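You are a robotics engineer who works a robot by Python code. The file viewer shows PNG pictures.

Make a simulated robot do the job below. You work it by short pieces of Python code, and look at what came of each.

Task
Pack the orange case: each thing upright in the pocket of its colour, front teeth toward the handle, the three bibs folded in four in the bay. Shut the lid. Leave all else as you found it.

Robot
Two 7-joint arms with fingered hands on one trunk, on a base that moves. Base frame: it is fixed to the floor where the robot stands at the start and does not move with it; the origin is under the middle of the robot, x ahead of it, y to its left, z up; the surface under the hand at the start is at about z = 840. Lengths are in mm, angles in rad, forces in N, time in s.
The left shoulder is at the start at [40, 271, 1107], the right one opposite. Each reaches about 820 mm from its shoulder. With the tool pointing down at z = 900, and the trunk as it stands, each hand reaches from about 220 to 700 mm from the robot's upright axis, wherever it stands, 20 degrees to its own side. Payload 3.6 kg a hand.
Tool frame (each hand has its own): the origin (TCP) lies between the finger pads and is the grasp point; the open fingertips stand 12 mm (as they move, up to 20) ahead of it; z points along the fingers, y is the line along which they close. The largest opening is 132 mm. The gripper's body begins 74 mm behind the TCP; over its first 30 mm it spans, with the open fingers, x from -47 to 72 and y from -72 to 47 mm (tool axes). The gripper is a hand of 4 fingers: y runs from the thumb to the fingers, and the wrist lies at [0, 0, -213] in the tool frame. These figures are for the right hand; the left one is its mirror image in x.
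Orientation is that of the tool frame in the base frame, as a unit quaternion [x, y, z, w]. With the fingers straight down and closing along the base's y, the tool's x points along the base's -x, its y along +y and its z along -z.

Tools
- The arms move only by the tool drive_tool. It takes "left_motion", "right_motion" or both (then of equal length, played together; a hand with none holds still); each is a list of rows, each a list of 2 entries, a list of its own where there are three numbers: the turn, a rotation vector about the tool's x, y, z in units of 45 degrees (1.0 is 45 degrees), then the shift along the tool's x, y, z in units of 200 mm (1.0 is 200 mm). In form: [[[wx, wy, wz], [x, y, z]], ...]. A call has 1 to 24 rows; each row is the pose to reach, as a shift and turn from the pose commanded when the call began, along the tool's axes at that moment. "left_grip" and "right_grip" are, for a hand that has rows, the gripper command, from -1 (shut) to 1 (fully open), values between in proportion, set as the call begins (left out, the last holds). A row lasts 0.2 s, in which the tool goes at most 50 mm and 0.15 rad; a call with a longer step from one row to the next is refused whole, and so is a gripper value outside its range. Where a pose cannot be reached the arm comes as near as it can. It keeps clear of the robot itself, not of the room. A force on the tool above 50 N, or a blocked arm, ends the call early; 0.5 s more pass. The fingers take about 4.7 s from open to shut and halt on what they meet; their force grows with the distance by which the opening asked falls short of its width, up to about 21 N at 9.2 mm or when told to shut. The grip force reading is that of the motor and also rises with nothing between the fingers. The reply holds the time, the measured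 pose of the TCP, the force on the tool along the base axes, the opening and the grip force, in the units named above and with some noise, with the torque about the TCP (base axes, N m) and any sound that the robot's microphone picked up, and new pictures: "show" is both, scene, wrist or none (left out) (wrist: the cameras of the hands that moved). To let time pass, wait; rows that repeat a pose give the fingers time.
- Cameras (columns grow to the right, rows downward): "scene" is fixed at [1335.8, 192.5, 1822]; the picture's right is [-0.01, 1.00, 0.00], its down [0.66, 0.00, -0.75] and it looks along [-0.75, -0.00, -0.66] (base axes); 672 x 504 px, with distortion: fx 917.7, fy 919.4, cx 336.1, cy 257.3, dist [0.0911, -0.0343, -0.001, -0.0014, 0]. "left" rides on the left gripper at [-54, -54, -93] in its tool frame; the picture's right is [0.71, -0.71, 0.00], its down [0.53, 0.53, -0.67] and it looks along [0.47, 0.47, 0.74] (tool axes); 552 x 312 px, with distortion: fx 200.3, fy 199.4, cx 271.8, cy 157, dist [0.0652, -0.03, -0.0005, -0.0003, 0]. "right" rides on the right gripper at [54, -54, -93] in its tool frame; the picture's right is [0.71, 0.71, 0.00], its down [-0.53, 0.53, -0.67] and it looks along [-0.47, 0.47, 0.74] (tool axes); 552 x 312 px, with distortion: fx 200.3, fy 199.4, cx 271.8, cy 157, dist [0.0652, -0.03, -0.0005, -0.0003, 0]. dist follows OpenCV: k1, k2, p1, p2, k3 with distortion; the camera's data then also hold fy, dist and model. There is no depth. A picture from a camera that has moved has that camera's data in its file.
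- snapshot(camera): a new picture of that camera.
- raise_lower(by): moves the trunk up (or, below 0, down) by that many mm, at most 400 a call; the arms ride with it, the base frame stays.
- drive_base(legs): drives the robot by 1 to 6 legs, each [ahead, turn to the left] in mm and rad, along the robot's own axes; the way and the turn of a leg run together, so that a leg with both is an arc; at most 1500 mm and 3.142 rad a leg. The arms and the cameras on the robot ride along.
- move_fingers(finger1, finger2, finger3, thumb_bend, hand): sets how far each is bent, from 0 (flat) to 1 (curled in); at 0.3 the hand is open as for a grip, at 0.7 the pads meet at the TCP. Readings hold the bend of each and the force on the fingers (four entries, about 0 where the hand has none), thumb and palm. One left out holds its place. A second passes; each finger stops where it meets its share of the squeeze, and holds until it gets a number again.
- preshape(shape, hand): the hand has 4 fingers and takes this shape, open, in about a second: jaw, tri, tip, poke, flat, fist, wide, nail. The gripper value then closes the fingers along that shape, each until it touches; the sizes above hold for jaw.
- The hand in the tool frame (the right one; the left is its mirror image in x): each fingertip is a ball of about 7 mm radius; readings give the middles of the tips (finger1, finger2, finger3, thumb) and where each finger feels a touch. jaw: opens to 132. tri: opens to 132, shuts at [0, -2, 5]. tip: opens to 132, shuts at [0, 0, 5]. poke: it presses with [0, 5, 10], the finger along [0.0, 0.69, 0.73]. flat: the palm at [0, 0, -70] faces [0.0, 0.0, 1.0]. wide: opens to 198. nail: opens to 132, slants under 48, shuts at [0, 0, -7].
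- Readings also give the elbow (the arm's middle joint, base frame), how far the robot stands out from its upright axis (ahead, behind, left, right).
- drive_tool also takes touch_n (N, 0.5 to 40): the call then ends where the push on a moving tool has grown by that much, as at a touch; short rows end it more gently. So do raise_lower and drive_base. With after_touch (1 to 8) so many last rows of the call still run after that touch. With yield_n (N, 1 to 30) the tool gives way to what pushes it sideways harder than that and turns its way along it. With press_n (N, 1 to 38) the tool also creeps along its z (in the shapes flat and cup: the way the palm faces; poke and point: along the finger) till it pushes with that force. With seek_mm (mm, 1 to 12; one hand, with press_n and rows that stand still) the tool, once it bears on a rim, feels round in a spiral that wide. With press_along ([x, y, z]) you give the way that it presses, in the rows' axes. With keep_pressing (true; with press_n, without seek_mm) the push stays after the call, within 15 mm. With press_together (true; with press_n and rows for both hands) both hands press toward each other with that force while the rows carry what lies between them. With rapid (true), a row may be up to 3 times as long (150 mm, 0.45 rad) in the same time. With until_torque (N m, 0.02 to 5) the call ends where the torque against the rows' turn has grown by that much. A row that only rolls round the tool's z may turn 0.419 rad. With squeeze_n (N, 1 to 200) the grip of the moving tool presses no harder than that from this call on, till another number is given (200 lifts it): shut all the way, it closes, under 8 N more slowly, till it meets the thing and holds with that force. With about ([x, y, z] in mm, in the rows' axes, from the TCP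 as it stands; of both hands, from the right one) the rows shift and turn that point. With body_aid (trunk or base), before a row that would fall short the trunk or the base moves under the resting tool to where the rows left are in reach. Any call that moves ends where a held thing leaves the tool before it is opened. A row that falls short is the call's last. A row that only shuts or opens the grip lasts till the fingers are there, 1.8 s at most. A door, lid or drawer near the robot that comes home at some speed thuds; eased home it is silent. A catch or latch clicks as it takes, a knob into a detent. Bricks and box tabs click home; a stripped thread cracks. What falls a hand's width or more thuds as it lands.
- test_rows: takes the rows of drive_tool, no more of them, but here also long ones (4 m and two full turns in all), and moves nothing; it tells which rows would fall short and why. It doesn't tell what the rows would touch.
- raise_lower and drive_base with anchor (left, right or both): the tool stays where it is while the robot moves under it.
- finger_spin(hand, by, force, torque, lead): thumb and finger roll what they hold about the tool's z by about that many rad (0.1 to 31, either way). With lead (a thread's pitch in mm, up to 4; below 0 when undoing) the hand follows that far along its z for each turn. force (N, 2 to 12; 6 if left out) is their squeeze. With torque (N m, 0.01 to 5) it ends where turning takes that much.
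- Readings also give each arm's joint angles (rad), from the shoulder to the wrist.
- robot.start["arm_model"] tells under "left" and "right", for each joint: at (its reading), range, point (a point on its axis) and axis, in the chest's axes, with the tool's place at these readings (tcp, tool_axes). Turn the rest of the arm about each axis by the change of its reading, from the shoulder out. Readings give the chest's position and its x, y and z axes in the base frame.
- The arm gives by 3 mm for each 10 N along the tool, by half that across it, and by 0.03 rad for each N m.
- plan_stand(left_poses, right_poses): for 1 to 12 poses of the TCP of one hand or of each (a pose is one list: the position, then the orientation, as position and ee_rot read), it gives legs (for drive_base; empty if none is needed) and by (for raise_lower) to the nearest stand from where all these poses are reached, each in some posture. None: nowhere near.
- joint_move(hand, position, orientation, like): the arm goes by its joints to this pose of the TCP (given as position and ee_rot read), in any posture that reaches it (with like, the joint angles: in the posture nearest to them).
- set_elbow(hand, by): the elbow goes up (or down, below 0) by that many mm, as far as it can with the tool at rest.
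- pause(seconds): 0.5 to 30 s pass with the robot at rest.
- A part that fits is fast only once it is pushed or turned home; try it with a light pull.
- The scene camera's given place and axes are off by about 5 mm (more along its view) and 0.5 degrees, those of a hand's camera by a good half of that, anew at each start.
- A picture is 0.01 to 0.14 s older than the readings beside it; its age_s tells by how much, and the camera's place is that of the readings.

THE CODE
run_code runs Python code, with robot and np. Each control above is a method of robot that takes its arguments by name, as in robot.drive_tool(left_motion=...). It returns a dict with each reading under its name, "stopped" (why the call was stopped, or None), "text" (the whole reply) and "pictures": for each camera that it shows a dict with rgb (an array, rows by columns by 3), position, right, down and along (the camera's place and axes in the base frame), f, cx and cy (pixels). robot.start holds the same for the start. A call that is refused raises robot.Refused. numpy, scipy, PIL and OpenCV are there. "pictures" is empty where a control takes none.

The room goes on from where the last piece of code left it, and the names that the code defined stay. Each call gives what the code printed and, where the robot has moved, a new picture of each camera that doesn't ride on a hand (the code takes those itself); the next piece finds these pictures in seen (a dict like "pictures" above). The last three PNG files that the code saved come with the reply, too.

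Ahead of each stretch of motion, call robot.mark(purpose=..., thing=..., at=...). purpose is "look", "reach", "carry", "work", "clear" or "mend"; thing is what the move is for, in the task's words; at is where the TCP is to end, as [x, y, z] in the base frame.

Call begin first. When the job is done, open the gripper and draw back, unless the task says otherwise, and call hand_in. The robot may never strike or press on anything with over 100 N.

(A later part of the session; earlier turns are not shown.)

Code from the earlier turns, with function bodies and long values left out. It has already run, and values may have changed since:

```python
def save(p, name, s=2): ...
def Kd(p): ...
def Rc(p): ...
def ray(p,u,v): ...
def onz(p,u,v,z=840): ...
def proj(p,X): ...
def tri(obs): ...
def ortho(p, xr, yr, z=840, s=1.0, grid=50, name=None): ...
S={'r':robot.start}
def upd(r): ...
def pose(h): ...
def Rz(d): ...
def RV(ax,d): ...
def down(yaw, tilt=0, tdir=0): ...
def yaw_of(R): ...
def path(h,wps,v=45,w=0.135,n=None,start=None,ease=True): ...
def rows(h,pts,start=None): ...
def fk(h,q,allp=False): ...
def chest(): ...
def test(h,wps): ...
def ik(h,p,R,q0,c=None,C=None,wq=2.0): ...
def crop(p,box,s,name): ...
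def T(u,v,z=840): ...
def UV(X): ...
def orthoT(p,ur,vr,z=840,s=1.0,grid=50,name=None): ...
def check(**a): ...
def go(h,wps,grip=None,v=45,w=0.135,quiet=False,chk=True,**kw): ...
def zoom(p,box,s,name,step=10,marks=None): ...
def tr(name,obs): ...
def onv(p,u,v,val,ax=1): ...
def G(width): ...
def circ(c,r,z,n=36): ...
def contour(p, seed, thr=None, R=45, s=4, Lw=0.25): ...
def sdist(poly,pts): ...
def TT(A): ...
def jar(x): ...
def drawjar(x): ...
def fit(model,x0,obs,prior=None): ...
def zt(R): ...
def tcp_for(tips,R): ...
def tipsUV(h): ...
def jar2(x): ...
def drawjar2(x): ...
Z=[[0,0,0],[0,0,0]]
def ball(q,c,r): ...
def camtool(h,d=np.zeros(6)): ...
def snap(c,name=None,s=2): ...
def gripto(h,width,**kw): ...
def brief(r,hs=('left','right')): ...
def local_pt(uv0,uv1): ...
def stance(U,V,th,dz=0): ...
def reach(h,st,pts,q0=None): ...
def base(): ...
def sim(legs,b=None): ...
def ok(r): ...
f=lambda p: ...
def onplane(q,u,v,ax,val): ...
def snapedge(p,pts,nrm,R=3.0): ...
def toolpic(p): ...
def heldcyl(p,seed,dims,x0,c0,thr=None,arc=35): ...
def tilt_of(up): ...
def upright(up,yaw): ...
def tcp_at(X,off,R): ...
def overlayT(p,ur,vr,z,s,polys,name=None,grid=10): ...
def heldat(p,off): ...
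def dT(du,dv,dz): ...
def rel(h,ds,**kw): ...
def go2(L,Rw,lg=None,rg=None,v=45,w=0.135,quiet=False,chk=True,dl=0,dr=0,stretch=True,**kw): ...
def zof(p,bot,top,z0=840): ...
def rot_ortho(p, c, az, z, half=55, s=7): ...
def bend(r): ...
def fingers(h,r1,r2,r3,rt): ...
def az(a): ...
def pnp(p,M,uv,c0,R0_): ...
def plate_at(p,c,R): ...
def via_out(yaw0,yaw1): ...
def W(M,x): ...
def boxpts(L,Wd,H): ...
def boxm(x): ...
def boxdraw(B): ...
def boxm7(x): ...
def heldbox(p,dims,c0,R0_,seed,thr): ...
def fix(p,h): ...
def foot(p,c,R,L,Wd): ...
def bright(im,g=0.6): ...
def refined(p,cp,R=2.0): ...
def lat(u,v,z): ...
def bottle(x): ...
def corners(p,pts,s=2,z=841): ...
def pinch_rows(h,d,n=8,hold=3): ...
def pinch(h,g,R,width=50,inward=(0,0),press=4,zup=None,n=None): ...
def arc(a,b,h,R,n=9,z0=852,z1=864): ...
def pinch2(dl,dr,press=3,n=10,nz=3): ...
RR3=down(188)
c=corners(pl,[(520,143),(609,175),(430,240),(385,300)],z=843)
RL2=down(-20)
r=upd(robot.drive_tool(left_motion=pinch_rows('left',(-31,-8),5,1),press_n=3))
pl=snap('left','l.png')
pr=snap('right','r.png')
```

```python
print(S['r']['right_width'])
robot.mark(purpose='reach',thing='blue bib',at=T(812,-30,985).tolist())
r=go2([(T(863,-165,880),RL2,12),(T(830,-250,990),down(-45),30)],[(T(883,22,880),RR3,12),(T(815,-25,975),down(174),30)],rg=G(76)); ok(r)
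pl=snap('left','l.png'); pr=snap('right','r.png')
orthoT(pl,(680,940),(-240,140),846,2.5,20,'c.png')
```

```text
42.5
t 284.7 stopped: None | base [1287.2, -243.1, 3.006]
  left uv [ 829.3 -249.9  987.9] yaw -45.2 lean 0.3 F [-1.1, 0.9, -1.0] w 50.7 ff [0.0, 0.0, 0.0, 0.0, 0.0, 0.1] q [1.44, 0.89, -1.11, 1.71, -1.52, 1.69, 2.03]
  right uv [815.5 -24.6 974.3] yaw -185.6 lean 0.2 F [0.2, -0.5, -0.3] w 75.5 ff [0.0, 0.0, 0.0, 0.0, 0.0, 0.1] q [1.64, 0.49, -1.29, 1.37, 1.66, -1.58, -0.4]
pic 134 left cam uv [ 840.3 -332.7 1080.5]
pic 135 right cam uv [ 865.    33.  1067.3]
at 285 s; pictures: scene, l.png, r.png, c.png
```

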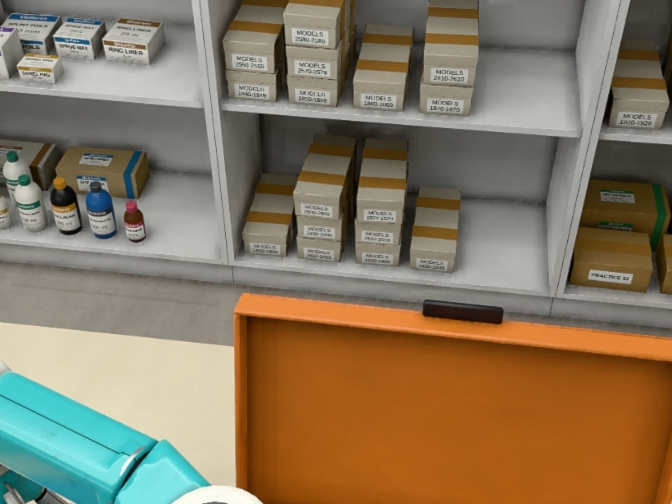

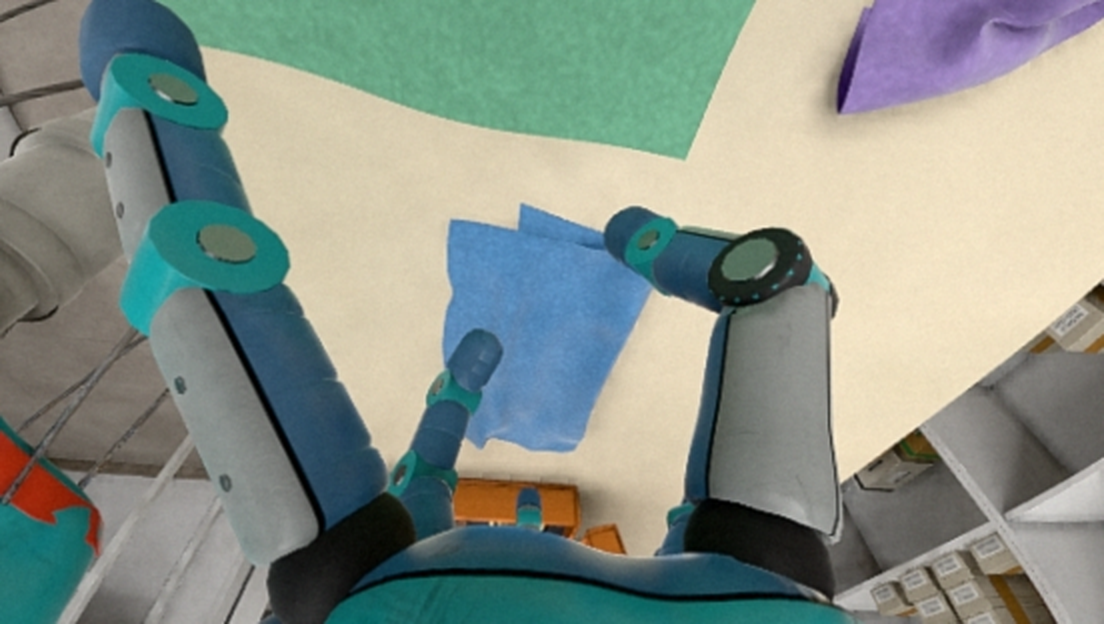

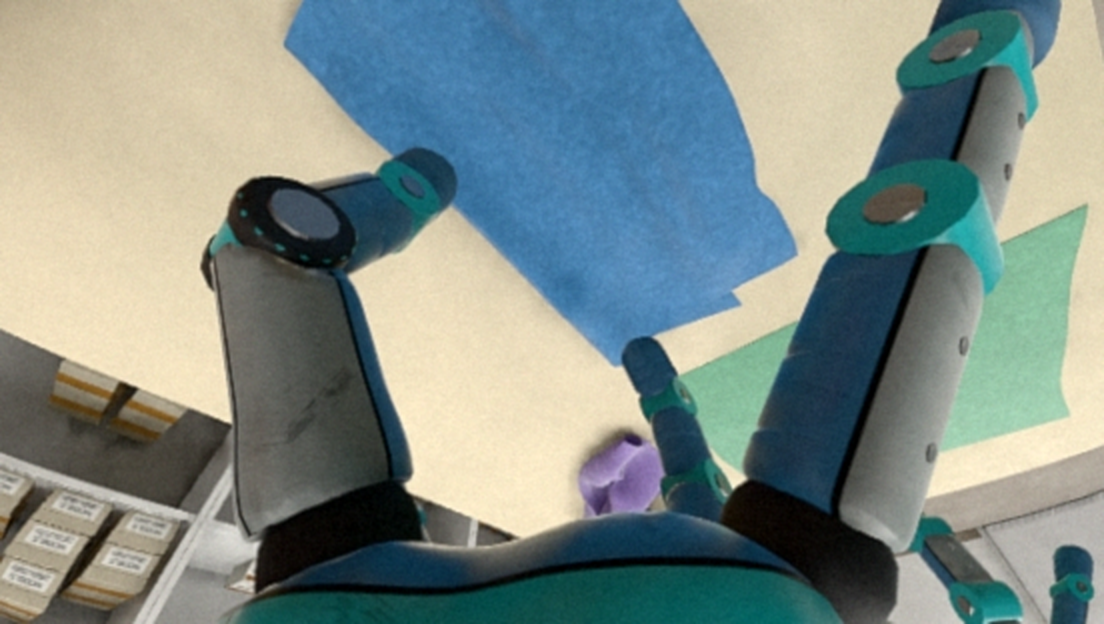

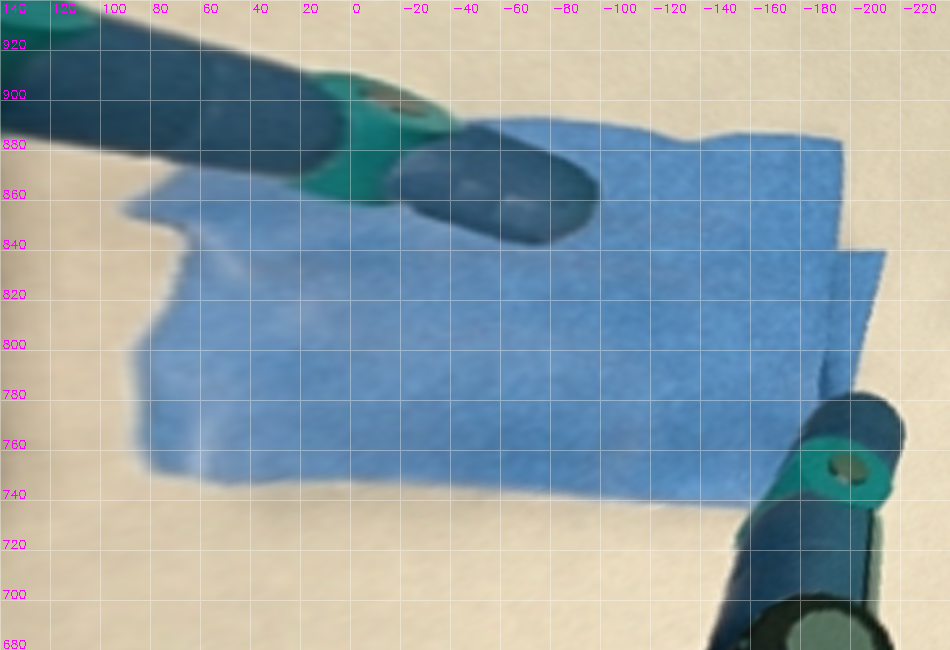

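```python
print(corners(pl,[(451,220),(521,204),(452,295)],z=843))
RL2=down(-12)
robot.mark(purpose='mend',thing='blue bib',at=T(872,-146,851).tolist())
r=go2([(T(872,-160,900),RL2,30),(T(872,-157,854),RL2,14)],[(T(850,55,975),down(174),20)],rg=G(50)); ok(r)
r=upd(robot.drive_tool(left_motion=[Z]*5,press_n=4)); brief(r,('left',))
pl=snap('left','l0.png')
r=upd(robot.drive_tool(left_motion=pinch_rows('left',(0,12),9),left_grip=-1,press_n=4)); brief(r,('left',)); print(r['left_grip_force'])
pl=snap('left','l.png'); pr=snap('right','r.png')
```

```text
[[ 883.4 -193.8]
 [ 839.1 -211.6]
 [ 884.  -129.3]]
t 286.9 stopped: None | base [1287.2, -243.1, 3.006]
  left uv [ 871.1 -157.6  853.8] yaw -11.9 lean 0.4 F [-0.9, 0.4, -1.0] w 50.7 ff [0.0, 0.0, 0.1, 0.0, 0.1, 0.0] q [1.29, 0.61, -1.28, 1.73, -1.78, 1.51, 2.86]
  right uv [850.   54.9 974.2] yaw -186.1 lean 0.3 F [-0.2, -0.3, -0.1] w 49.6 ff [0.0, 0.0, 0.1, 0.0, 0.1, 0.0] q [1.55, 0.76, -1.26, 1.72, 1.66, -1.57, -0.33]
t 288.1 stopped: None | base [1287.2, -243.1, 3.006]
  left uv [ 870.8 -157.2  850. ] yaw -11.9 lean 0.5 F [-0.4, 0.7, 4.9] w 51.4 ff [0.1, 0.0, 0.1, 0.1, 0.0, 0.1] q [1.29, 0.61, -1.28, 1.72, -1.79, 1.5, 2.86]
pic 136 left cam uv [ 925.3 -219.9  942.3]
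t 291.0 stopped: None | base [1287.2, -243.1, 3.006]
  left uv [ 870.7 -145.4  850.9] yaw -11.9 lean 0.5 F [-1.0, 0.8, 2.3] w 0.4 ff [0.1, 0.0, 0.0, 0.0, 0.0, 0.0] q [1.3, 0.58, -1.28, 1.7, -1.79, 1.51, 2.87]
20.6
pic 137 left cam uv [ 924.9 -208.   943.4]
pic 138 right cam uv [ 900.9  112.3 1067.2]
at 291 s; pictures: scene, l0.png, l.png, r.png
```

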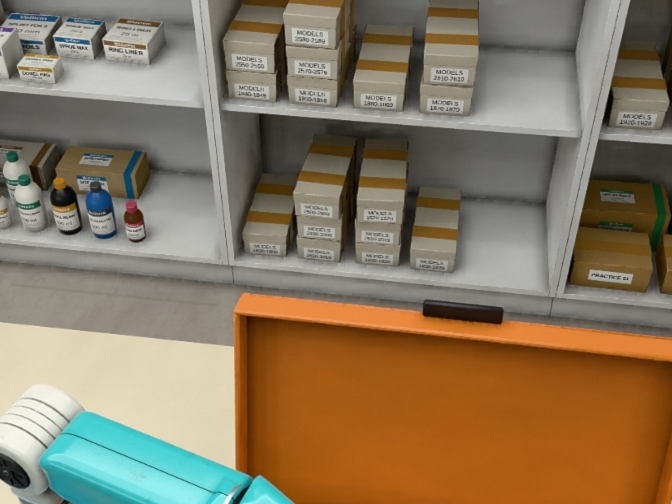

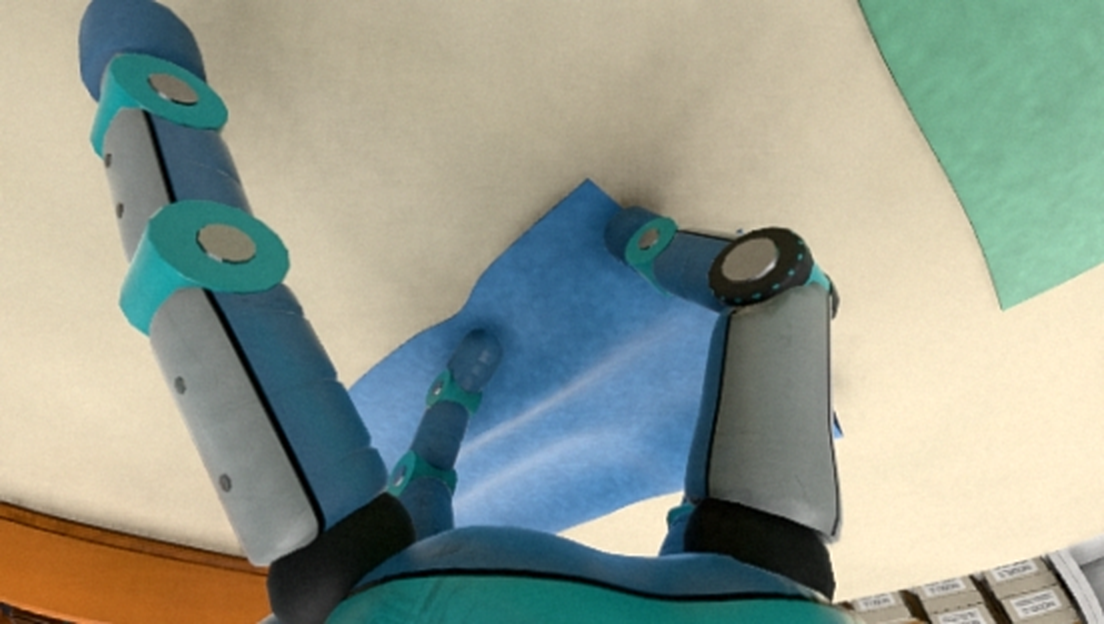

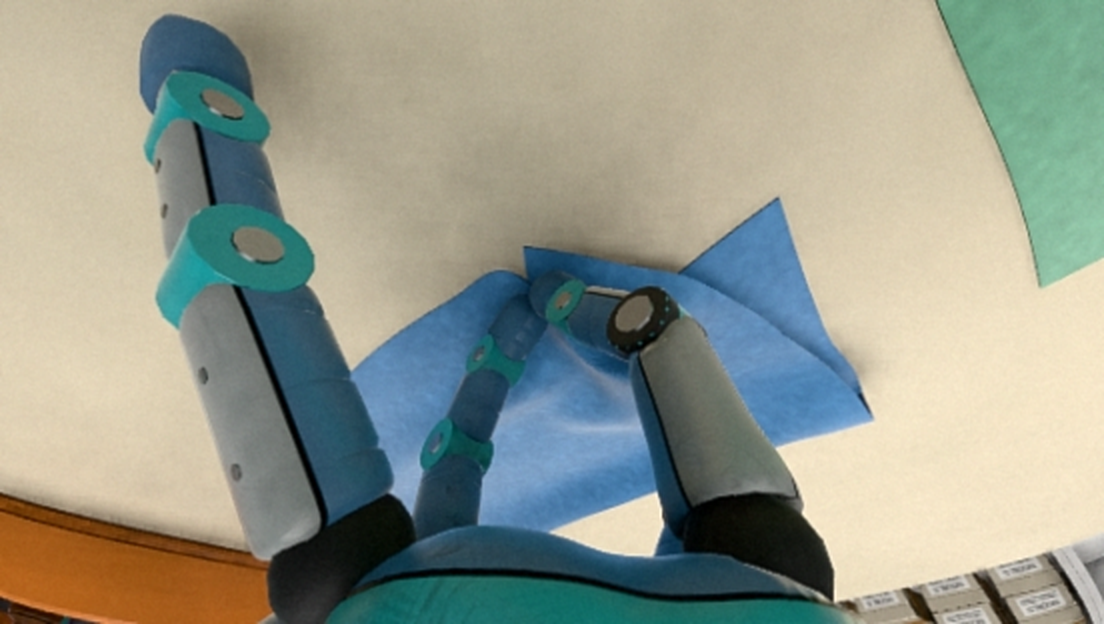

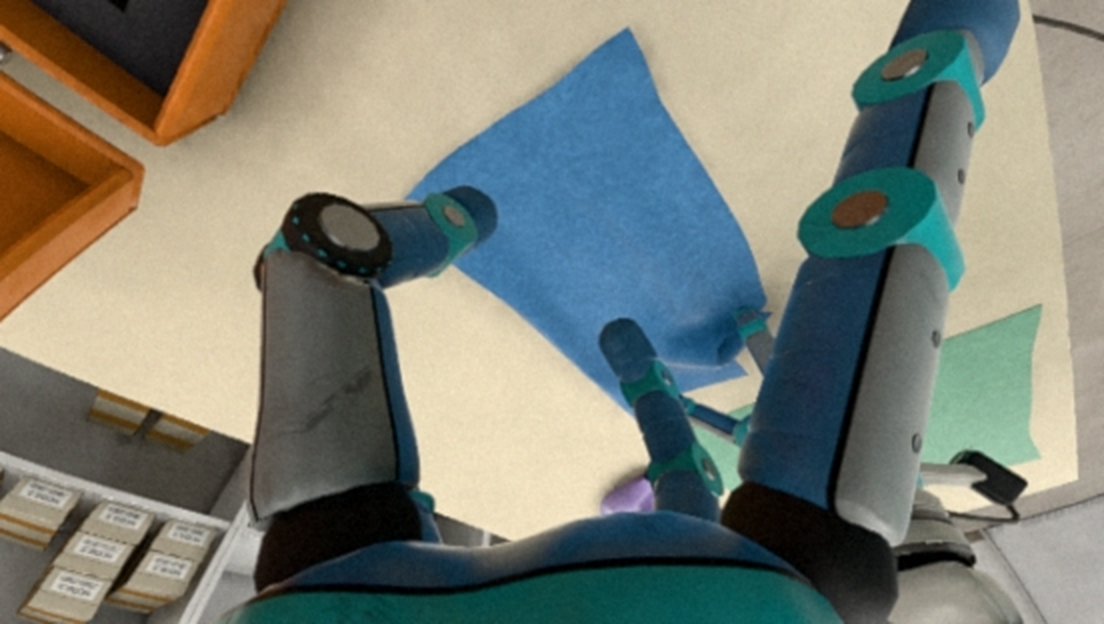

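```python
print(corners(pr,[(629,28),(660,100),(705,175),(745,240),(765,300),(520,108),(440,165),(410,195)],z=843))
ok(go('left',[(T(868,-146,875),RL2,12),(T(850,-150,925),RL2,20)]))
print(S['r']['left_grip_force'])
pl=snap('left','l.png'); pr=snap('right','r.png')
orthoT(pr,(700,960),(-240,140),843,2.5,20,'c.png')
```

```text
[[ 909.5   65.8]
 [ 904.1   30.9]
 [ 901.9  -19.8]
 [ 899.6  -76.1]
 [ 887.9 -133.8]
 [ 850.4   76.6]
 [ 796.9   86.6]
 [ 769.5   87.7]]
t 292.7 stopped: None | base [1287.2, -243.1, 3.006]
  left uv [ 850.3 -150.4  923.6] yaw -11.8 lean 0.3 F [-0.8, 0.8, -1.0] w 3.3 ff [0.0, 0.1, 0.1, 0.1, 0.0, 0.0] q [1.41, 0.61, -1.19, 1.66, -1.65, 1.61, 2.81]
0.2
pic 139 left cam uv [ 903.4 -212.9 1016.8]
pic 140 right cam uv [ 900.6  112.3 1067.1]
at 293 s; pictures: scene, l.png, r.png, c.png
```

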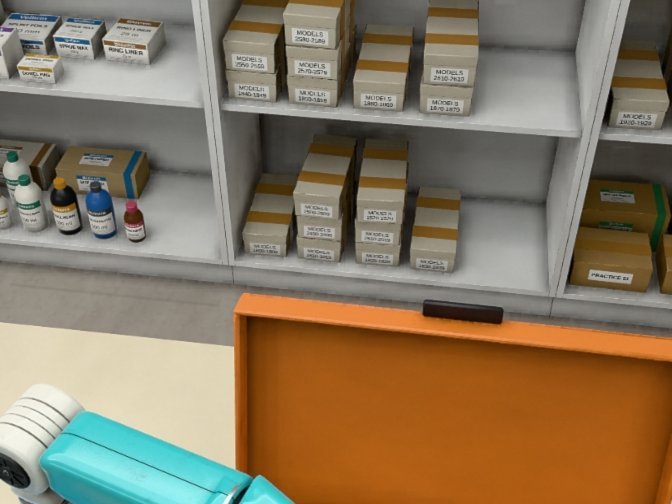

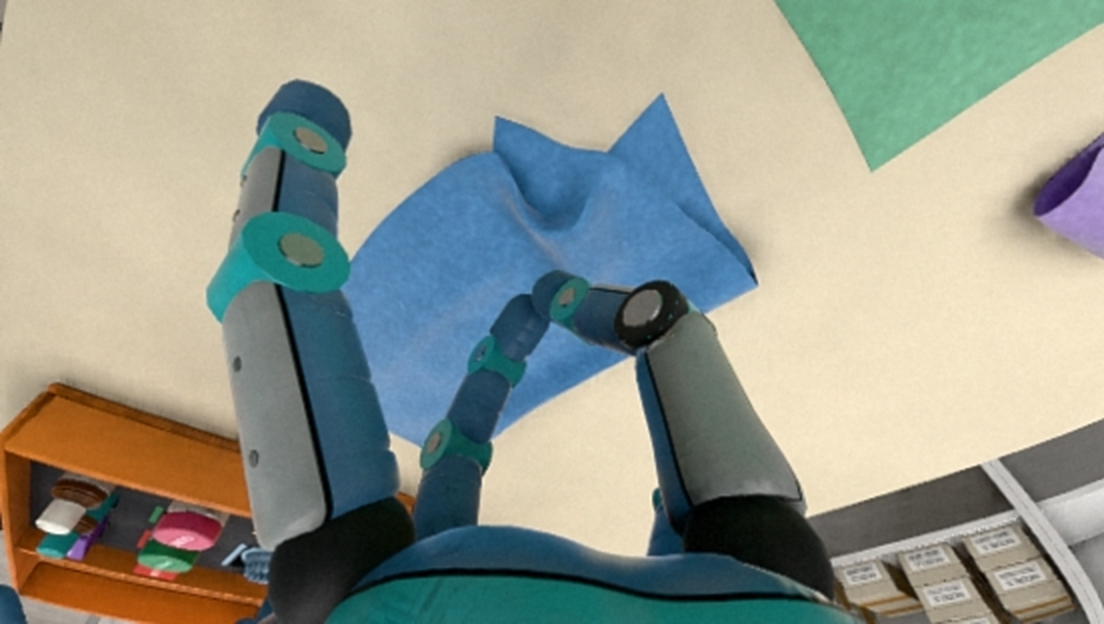

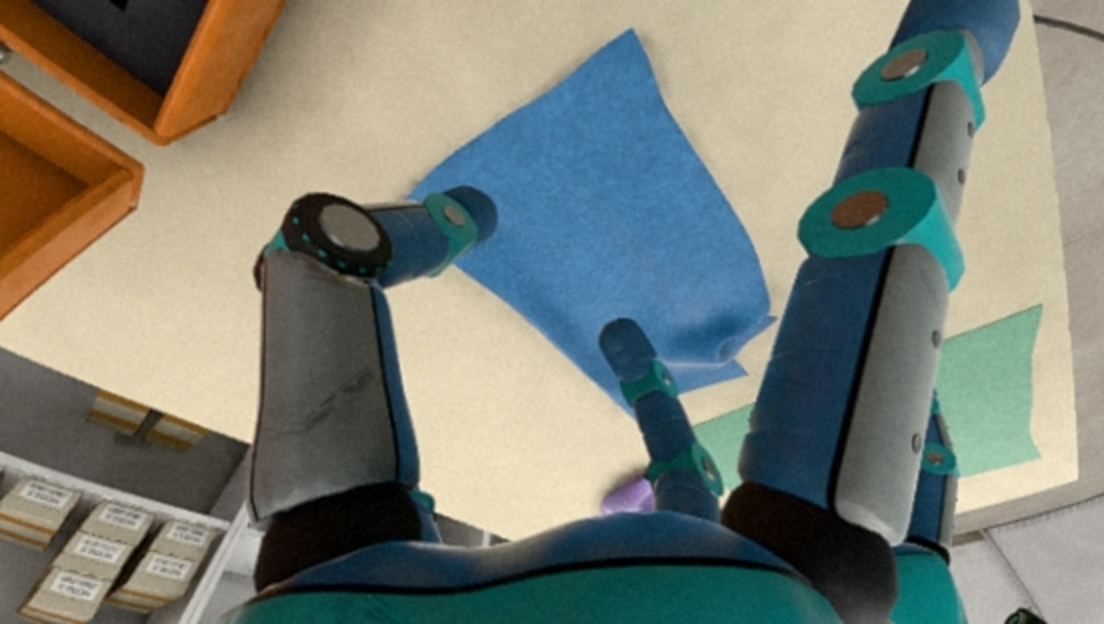

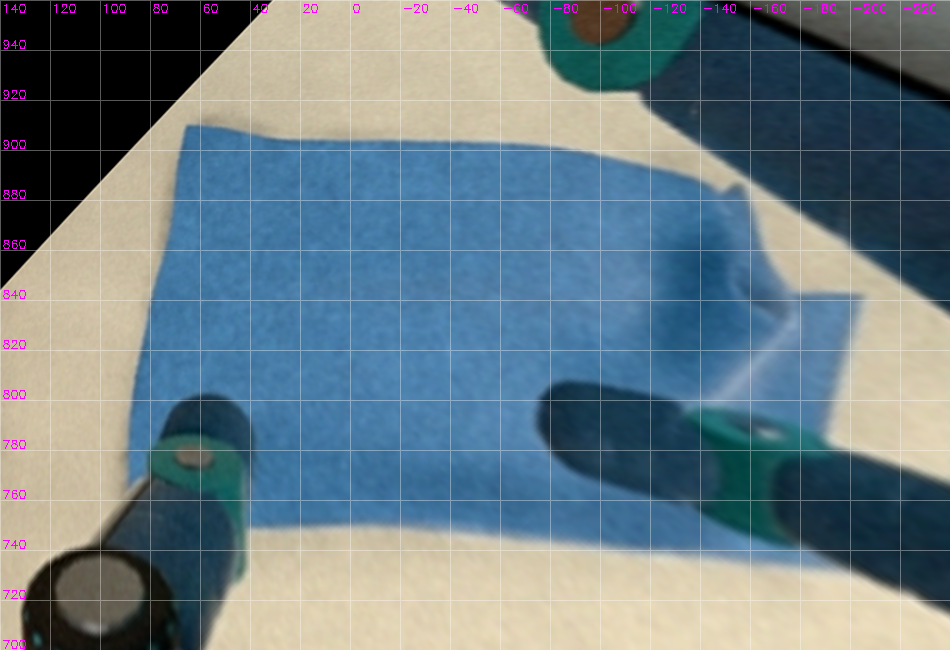

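```python
RL2=down(-12); RR3=down(147)
robot.mark(purpose='mend',thing='blue bib',at=T(882,27,851).tolist())
r=go2([(T(861,-155,905),RL2,8),(T(861,-155,854),RL2,10)],[(T(882,27,905),RR3,20),(T(882,27,854),RR3,10)],lg=G(58),rg=G(52)); ok(r)
r=upd(robot.drive_tool(left_motion=[Z]*5,right_motion=[Z]*5,press_n=4)); brief(r)
print(tipsUV('left').round(0),tipsUV('right').round(0))
pl=snap('left','l.png'); pr=snap('right','r.png')
```

```text
t 295.1 stopped: None | base [1287.2, -243.1, 3.006]
  left uv [ 860.7 -154.7  853.9] yaw -11.8 lean 0.3 F [-1.0, 0.9, -0.8] w 57.7 ff [0.1, 0.1, 0.1, 0.0, 0.0, 0.0] q [1.3, 0.6, -1.26, 1.68, -1.77, 1.52, 2.83]
  right uv [881.2  26.8 853.8] yaw -213.2 lean 0.1 F [-0.1, -0.4, 0.0] w 51.1 ff [0.0, 0.0, 0.1, 0.0, 0.0, 0.1] q [1.4, 0.64, -1.42, 1.76, 1.45, -1.4, 0.27]
t 296.5 stopped: None | base [1287.2, -243.1, 3.006]
  left uv [ 861.1 -154.4  849.7] yaw -11.8 lean 0.3 F [-1.1, 1.2, 3.9] w 58.8 ff [0.0, 0.0, 0.0, 0.0, 0.2, 0.1] q [1.29, 0.6, -1.27, 1.68, -1.78, 1.5, 2.82]
  right uv [881.5  26.7 851.1] yaw -213.2 lean 0.2 F [-0.3, -0.3, 3.4] w 52.9 ff [0.0, 0.0, 0.1, 0.0, 0.0, 0.1] q [1.4, 0.64, -1.42, 1.76, 1.44, -1.39, 0.27]
[[ 957. -161.  859.]
 [ 863. -119.  845.]
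 [ 764. -147.  860.]
 [ 859. -190.  844.]] [[965. -12. 857.]
 [868.  -2. 847.]
 [796.  67. 859.]
 [895.  55. 847.]]
pic 141 left cam uv [ 915.2 -217.2  941.8]
pic 142 right cam uv [952.6  55.2 943.8]
at 297 s; pictures: scene, l.png, r.png
```

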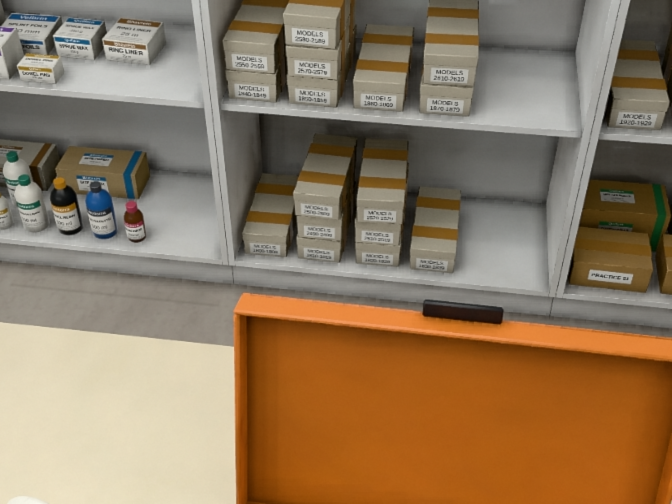

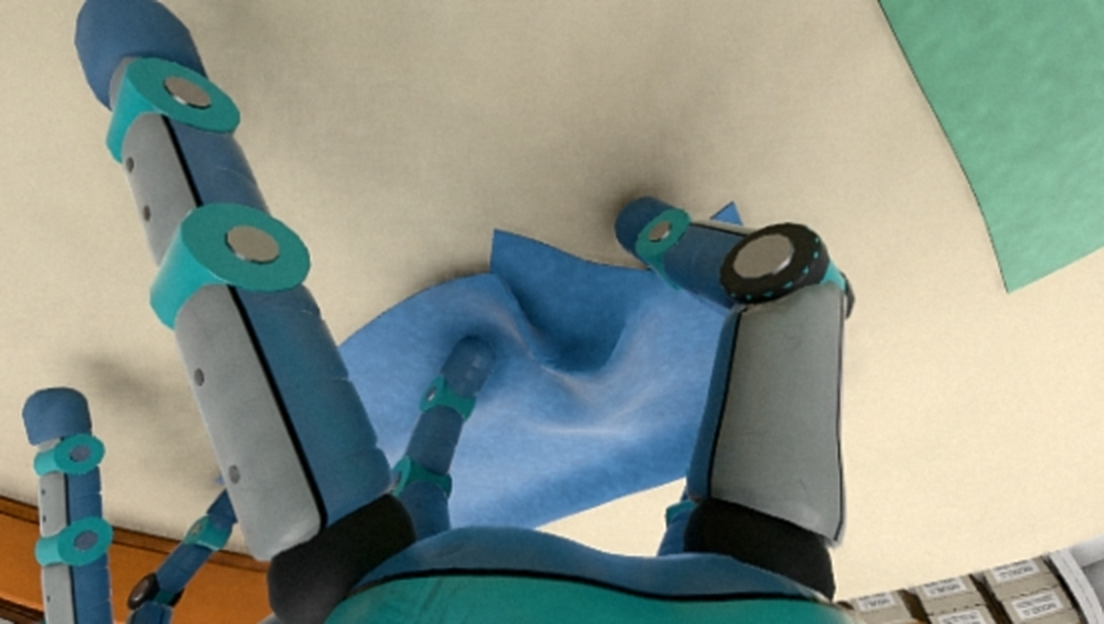

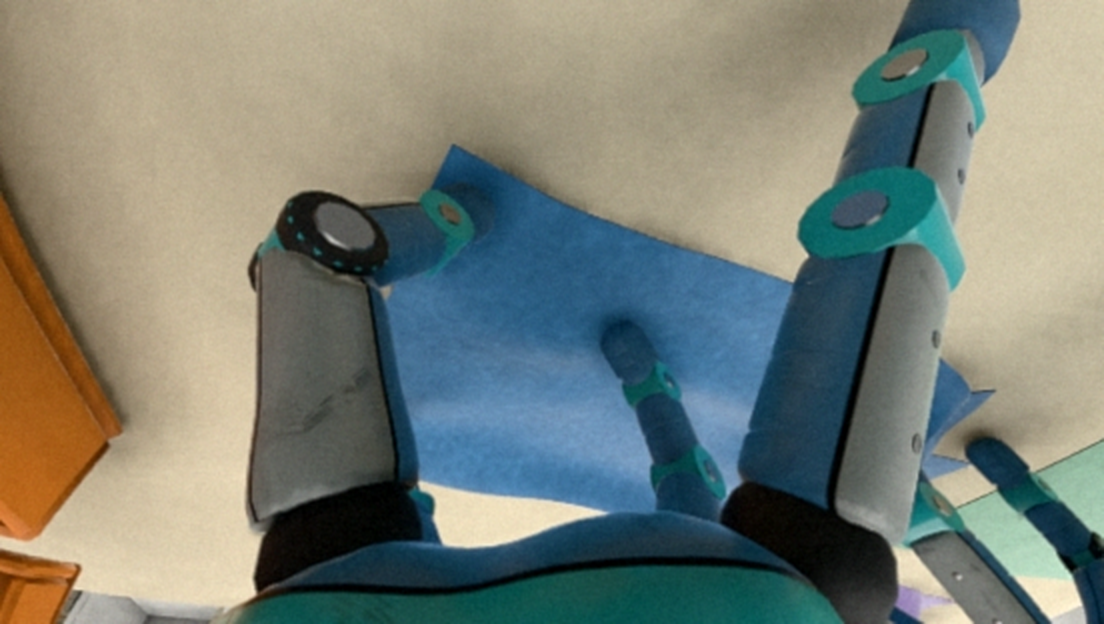

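```python
a=dict(left_motion=pinch_rows('left',(0,20),10),right_motion=pinch_rows('right',(0,-17),10)); check(**a)
r=upd(robot.drive_tool(**a,left_grip=-1,right_grip=-1,press_n=4)); brief(r); print(r['left_grip_force'],r['right_grip_force'])
r=go2([(T(860,-135,872),RL2,8),(T(850,-137,915),RL2,18)],[(T(880,10,872),RR3,8),(T(868,9,915),RR3,18)],lg=-1,rg=-1); ok(r)
print(r['left_grip_force'],r['right_grip_force'])
pl=snap('left','l.png'); pr=snap('right','r.png')
```

```text
t 299.6 stopped: None | base [1287.2, -243.1, 3.006]
  left uv [ 860.9 -133.8  849.6] yaw -11.8 lean 0.2 F [-1.1, 2.2, 2.1] w 1.1 ff [0.1, 0.0, 0.0, 0.1, 0.0, 0.0] q [1.31, 0.54, -1.27, 1.63, -1.78, 1.52, 2.84]
  right uv [881.2   9.1 852.2] yaw -213.1 lean 0.2 F [-0.6, -2.1, 2.7] w 0.0 ff [0.0, 0.0, 0.0, 0.0, 0.0, 0.0] q [1.41, 0.59, -1.41, 1.72, 1.44, -1.4, 0.29]
21.0 21.3
t 301.6 stopped: None | base [1287.2, -243.1, 3.006]
code24:8: RuntimeWarning: invalid value encountered in arccos
  print(' ',h,'uv',UV(r[h+'_position']),'yaw %.1f lean %.1f'%(yaw_of(R),np.degrees(np.arccos(-z[2]))),'F',r[h+'_force'],'w',r[h+'_width'],'ff',r[h+'_finger forces'],'q',np.round(r[h+'_joint angles'],2).tolist())
  left uv [ 850.  -137.7  914.2] yaw -12.2 lean nan F [-0.6, 2.3, -1.4] w 1.5 ff [0.0, 0.0, 0.0, 0.0, 0.1, 0.1] q [1.4, 0.57, -1.2, 1.63, -1.68, 1.61, 2.81]
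  right uv [868.5   9.2 913.6] yaw -213.2 lean 0.1 F [0.0, -1.5, -0.2] w 0.0 ff [0.0, 0.1, 0.0, 0.0, 0.1, 0.0] q [1.5, 0.62, -1.33, 1.71, 1.55, -1.49, 0.25]
20.9 21.4
pic 143 left cam uv [ 903.  -200.7 1006.9]
pic 144 right cam uv [ 939.5   37.3 1006.5]
at 302 s; pictures: scene, l.png, r.png
```

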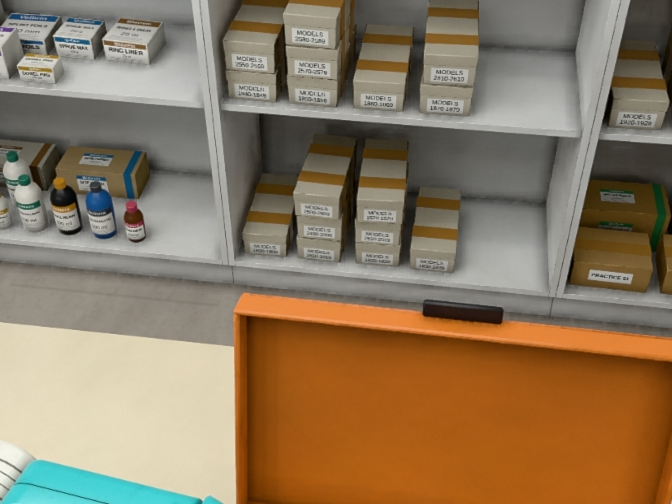

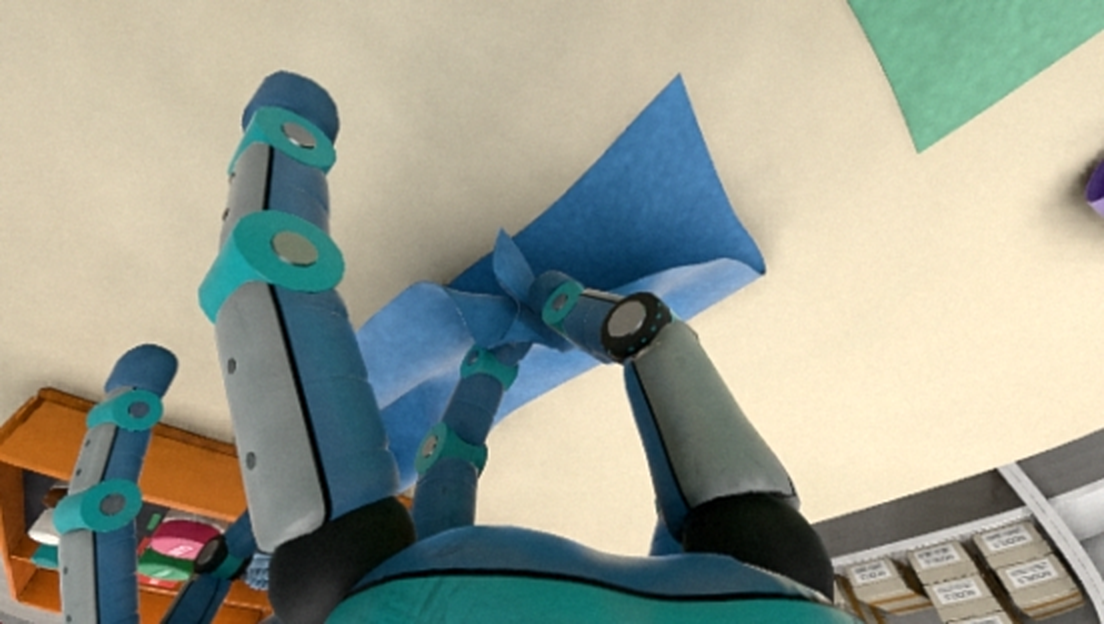

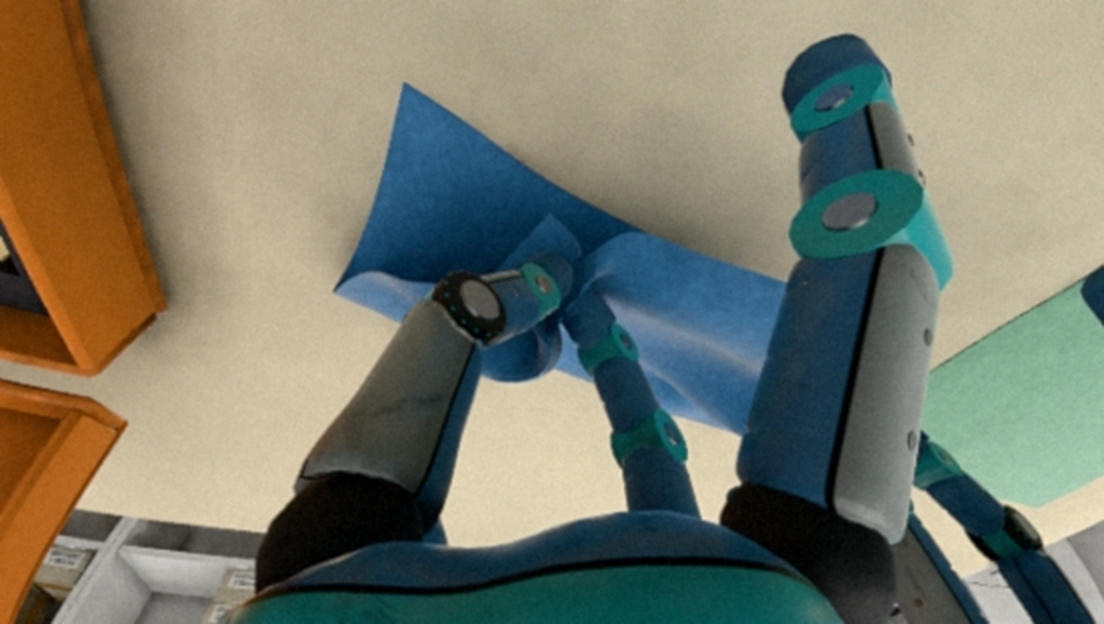

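```python
def brief(r,hs=('left','right')):
    print('t',r['time'],'stopped:',r['stopped'],'| base',base())
    for h in hs:
        p,R=pose(h); z=R.apply([0,0,1])
        print(' ',h,'uv',UV(r[h+'_position']),'yaw %.1f lean %.1f'%(yaw_of(R),np.degrees(np.arccos(np.clip(-z[2],-1,1)))),'F',r[h+'_force'],'w',r[h+'_width'],'gf',r[h+'_grip_force'],'q',np.round(r[h+'_joint angles'],2).tolist())
robot.mark(purpose='mend',thing='blue bib',at=T(640,10,890).tolist())
r=go2([(T(825,-135,945),RL2,22),(T(788,-132,962),RL2,22)],[(T(838,10,945),RR3,22),(T(796,12,962),RR3,22)],lg=-1,rg=-1); ok(r)
r=upd(robot.drive_base(legs=[[50,0]])); brief(r)
pl=snap('left','l.png'); pr=snap('right','r.png')
```

```text
t 303.2 stopped: None | base [1308.4  -63.9  180.1]
  left uv [ 788.  -131.9  961.2] yaw -12.2 lean 0.2 F [-0.9, 1.1, -0.6] w 1.5 gf 21.5 q [1.51, 0.49, -1.17, 1.31, -1.62, 1.65, 2.6]
  right uv [796.2  12.3 961.9] yaw -212.8 lean 0.3 F [-0.1, -1.1, 0.2] w 0.0 gf 21.4 q [1.58, 0.55, -1.29, 1.36, 1.63, -1.57, -0.02]
t 304.8 stopped: None | base [1250.9  -64.1  179.5]
  left uv [ 737.1 -131.8  961.3] yaw -12.2 lean 0.1 F [-0.9, 1.8, -1.1] w 1.5 gf 21.3 q [1.51, 0.49, -1.17, 1.31, -1.62, 1.66, 2.6]
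  right uv [744.7  12.5 961.7] yaw -212.8 lean 0.2 F [-0.3, -1.1, 0.3] w 0.0 gf 21.0 q [1.58, 0.55, -1.29, 1.36, 1.63, -1.57, -0.02]
pic 145 left cam uv [ 789.6 -195.2 1054.2]
pic 146 right cam uv [ 814.6   41.2 1054.6]
at 305 s; pictures: scene, l.png, r.png
```

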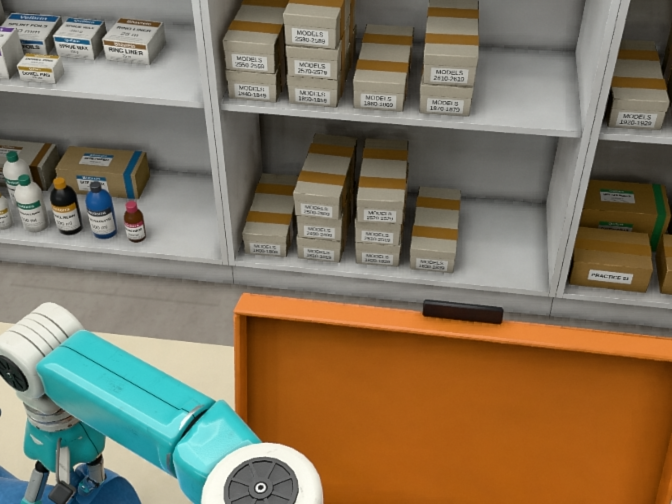

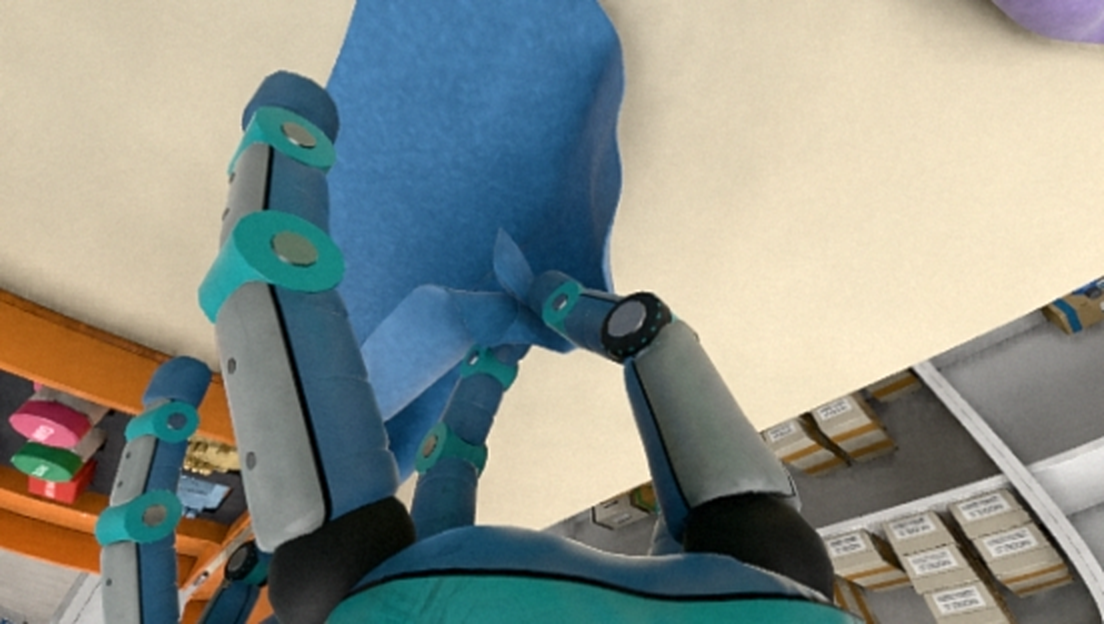

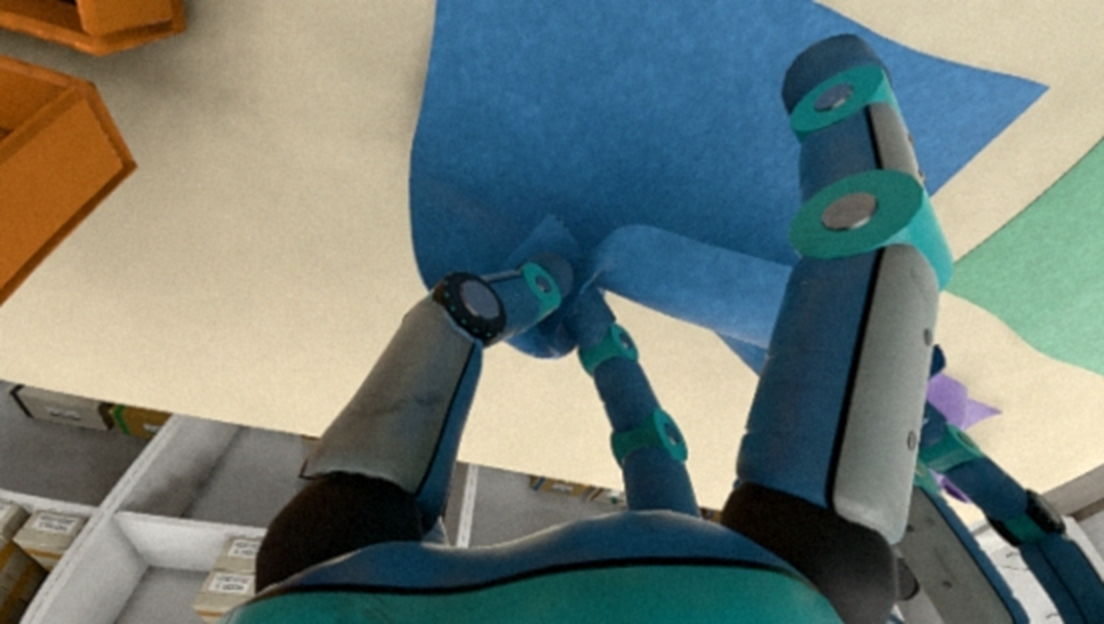

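```python
RLt=down(-12,22,172.1); RRt=down(147,22,172.1)
r=go2([(T(685,-128,945),down(-12,12,172.1),22),(T(632,-124,892),RLt,20)],[(T(692,16,945),down(147,12,172.1),22),(T(638,20,892),RRt,20)],lg=-1,rg=-1); ok(r)
r=upd(robot.drive_tool(left_motion=[Z],right_motion=[Z],left_grip=G(56),right_grip=G(56))); ok(r)
robot.mark(purpose='reach',thing='blue bib',at=T(720,60,960).tolist())
r=go2([(T(622,-128,925),RLt,16),(T(720,-190,985),down(-75),30)],[(T(628,24,925),RRt,16),(T(720,55,985),down(150),30)]); ok(r)
pl=snap('left','l.png'); pr=snap('right','r.png')
orthoT(pl,(540,900),(-240,140),843,2.5,20,'c.png')
```

```text
t 306.9 stopped: None | base [1251.   -64.1  179.5]
  left uv [ 632.3 -124.5  892.5] yaw -11.9 lean 21.8 F [-0.4, 1.3, -1.2] w 1.5 gf 21.4 q [1.45, 0.38, -1.3, 1.1, -1.99, 1.28, 2.55]
  right uv [638.6  20.  892. ] yaw -211.4 lean 22.2 F [0.0, -0.9, 0.2] w 0.0 gf 21.0 q [1.48, 0.48, -1.4, 1.2, 1.22, -1.23, -0.03]
t 310.9 stopped: None | base [1251.   -64.1  179.5]
  left uv [ 720.2 -189.4  984.9] yaw -75.0 lean 0.2 F [-0.9, 0.7, -0.8] w 55.5 gf 0.2 q [1.54, 0.64, -1.2, 1.33, -1.54, 1.65, 1.4]
  right uv [719.8  55.7 984.7] yaw -209.9 lean 0.4 F [-0.2, -0.7, -0.2] w 55.9 gf 0.0 q [1.58, 0.63, -1.25, 1.3, 1.64, -1.62, -0.2]
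pic 147 left cam uv [ 689.7 -267.6 1077.6]
pic 148 right cam uv [ 788.3   88.1 1078.2]
at 311 s; pictures: scene, l.png, r.png, c.png
```

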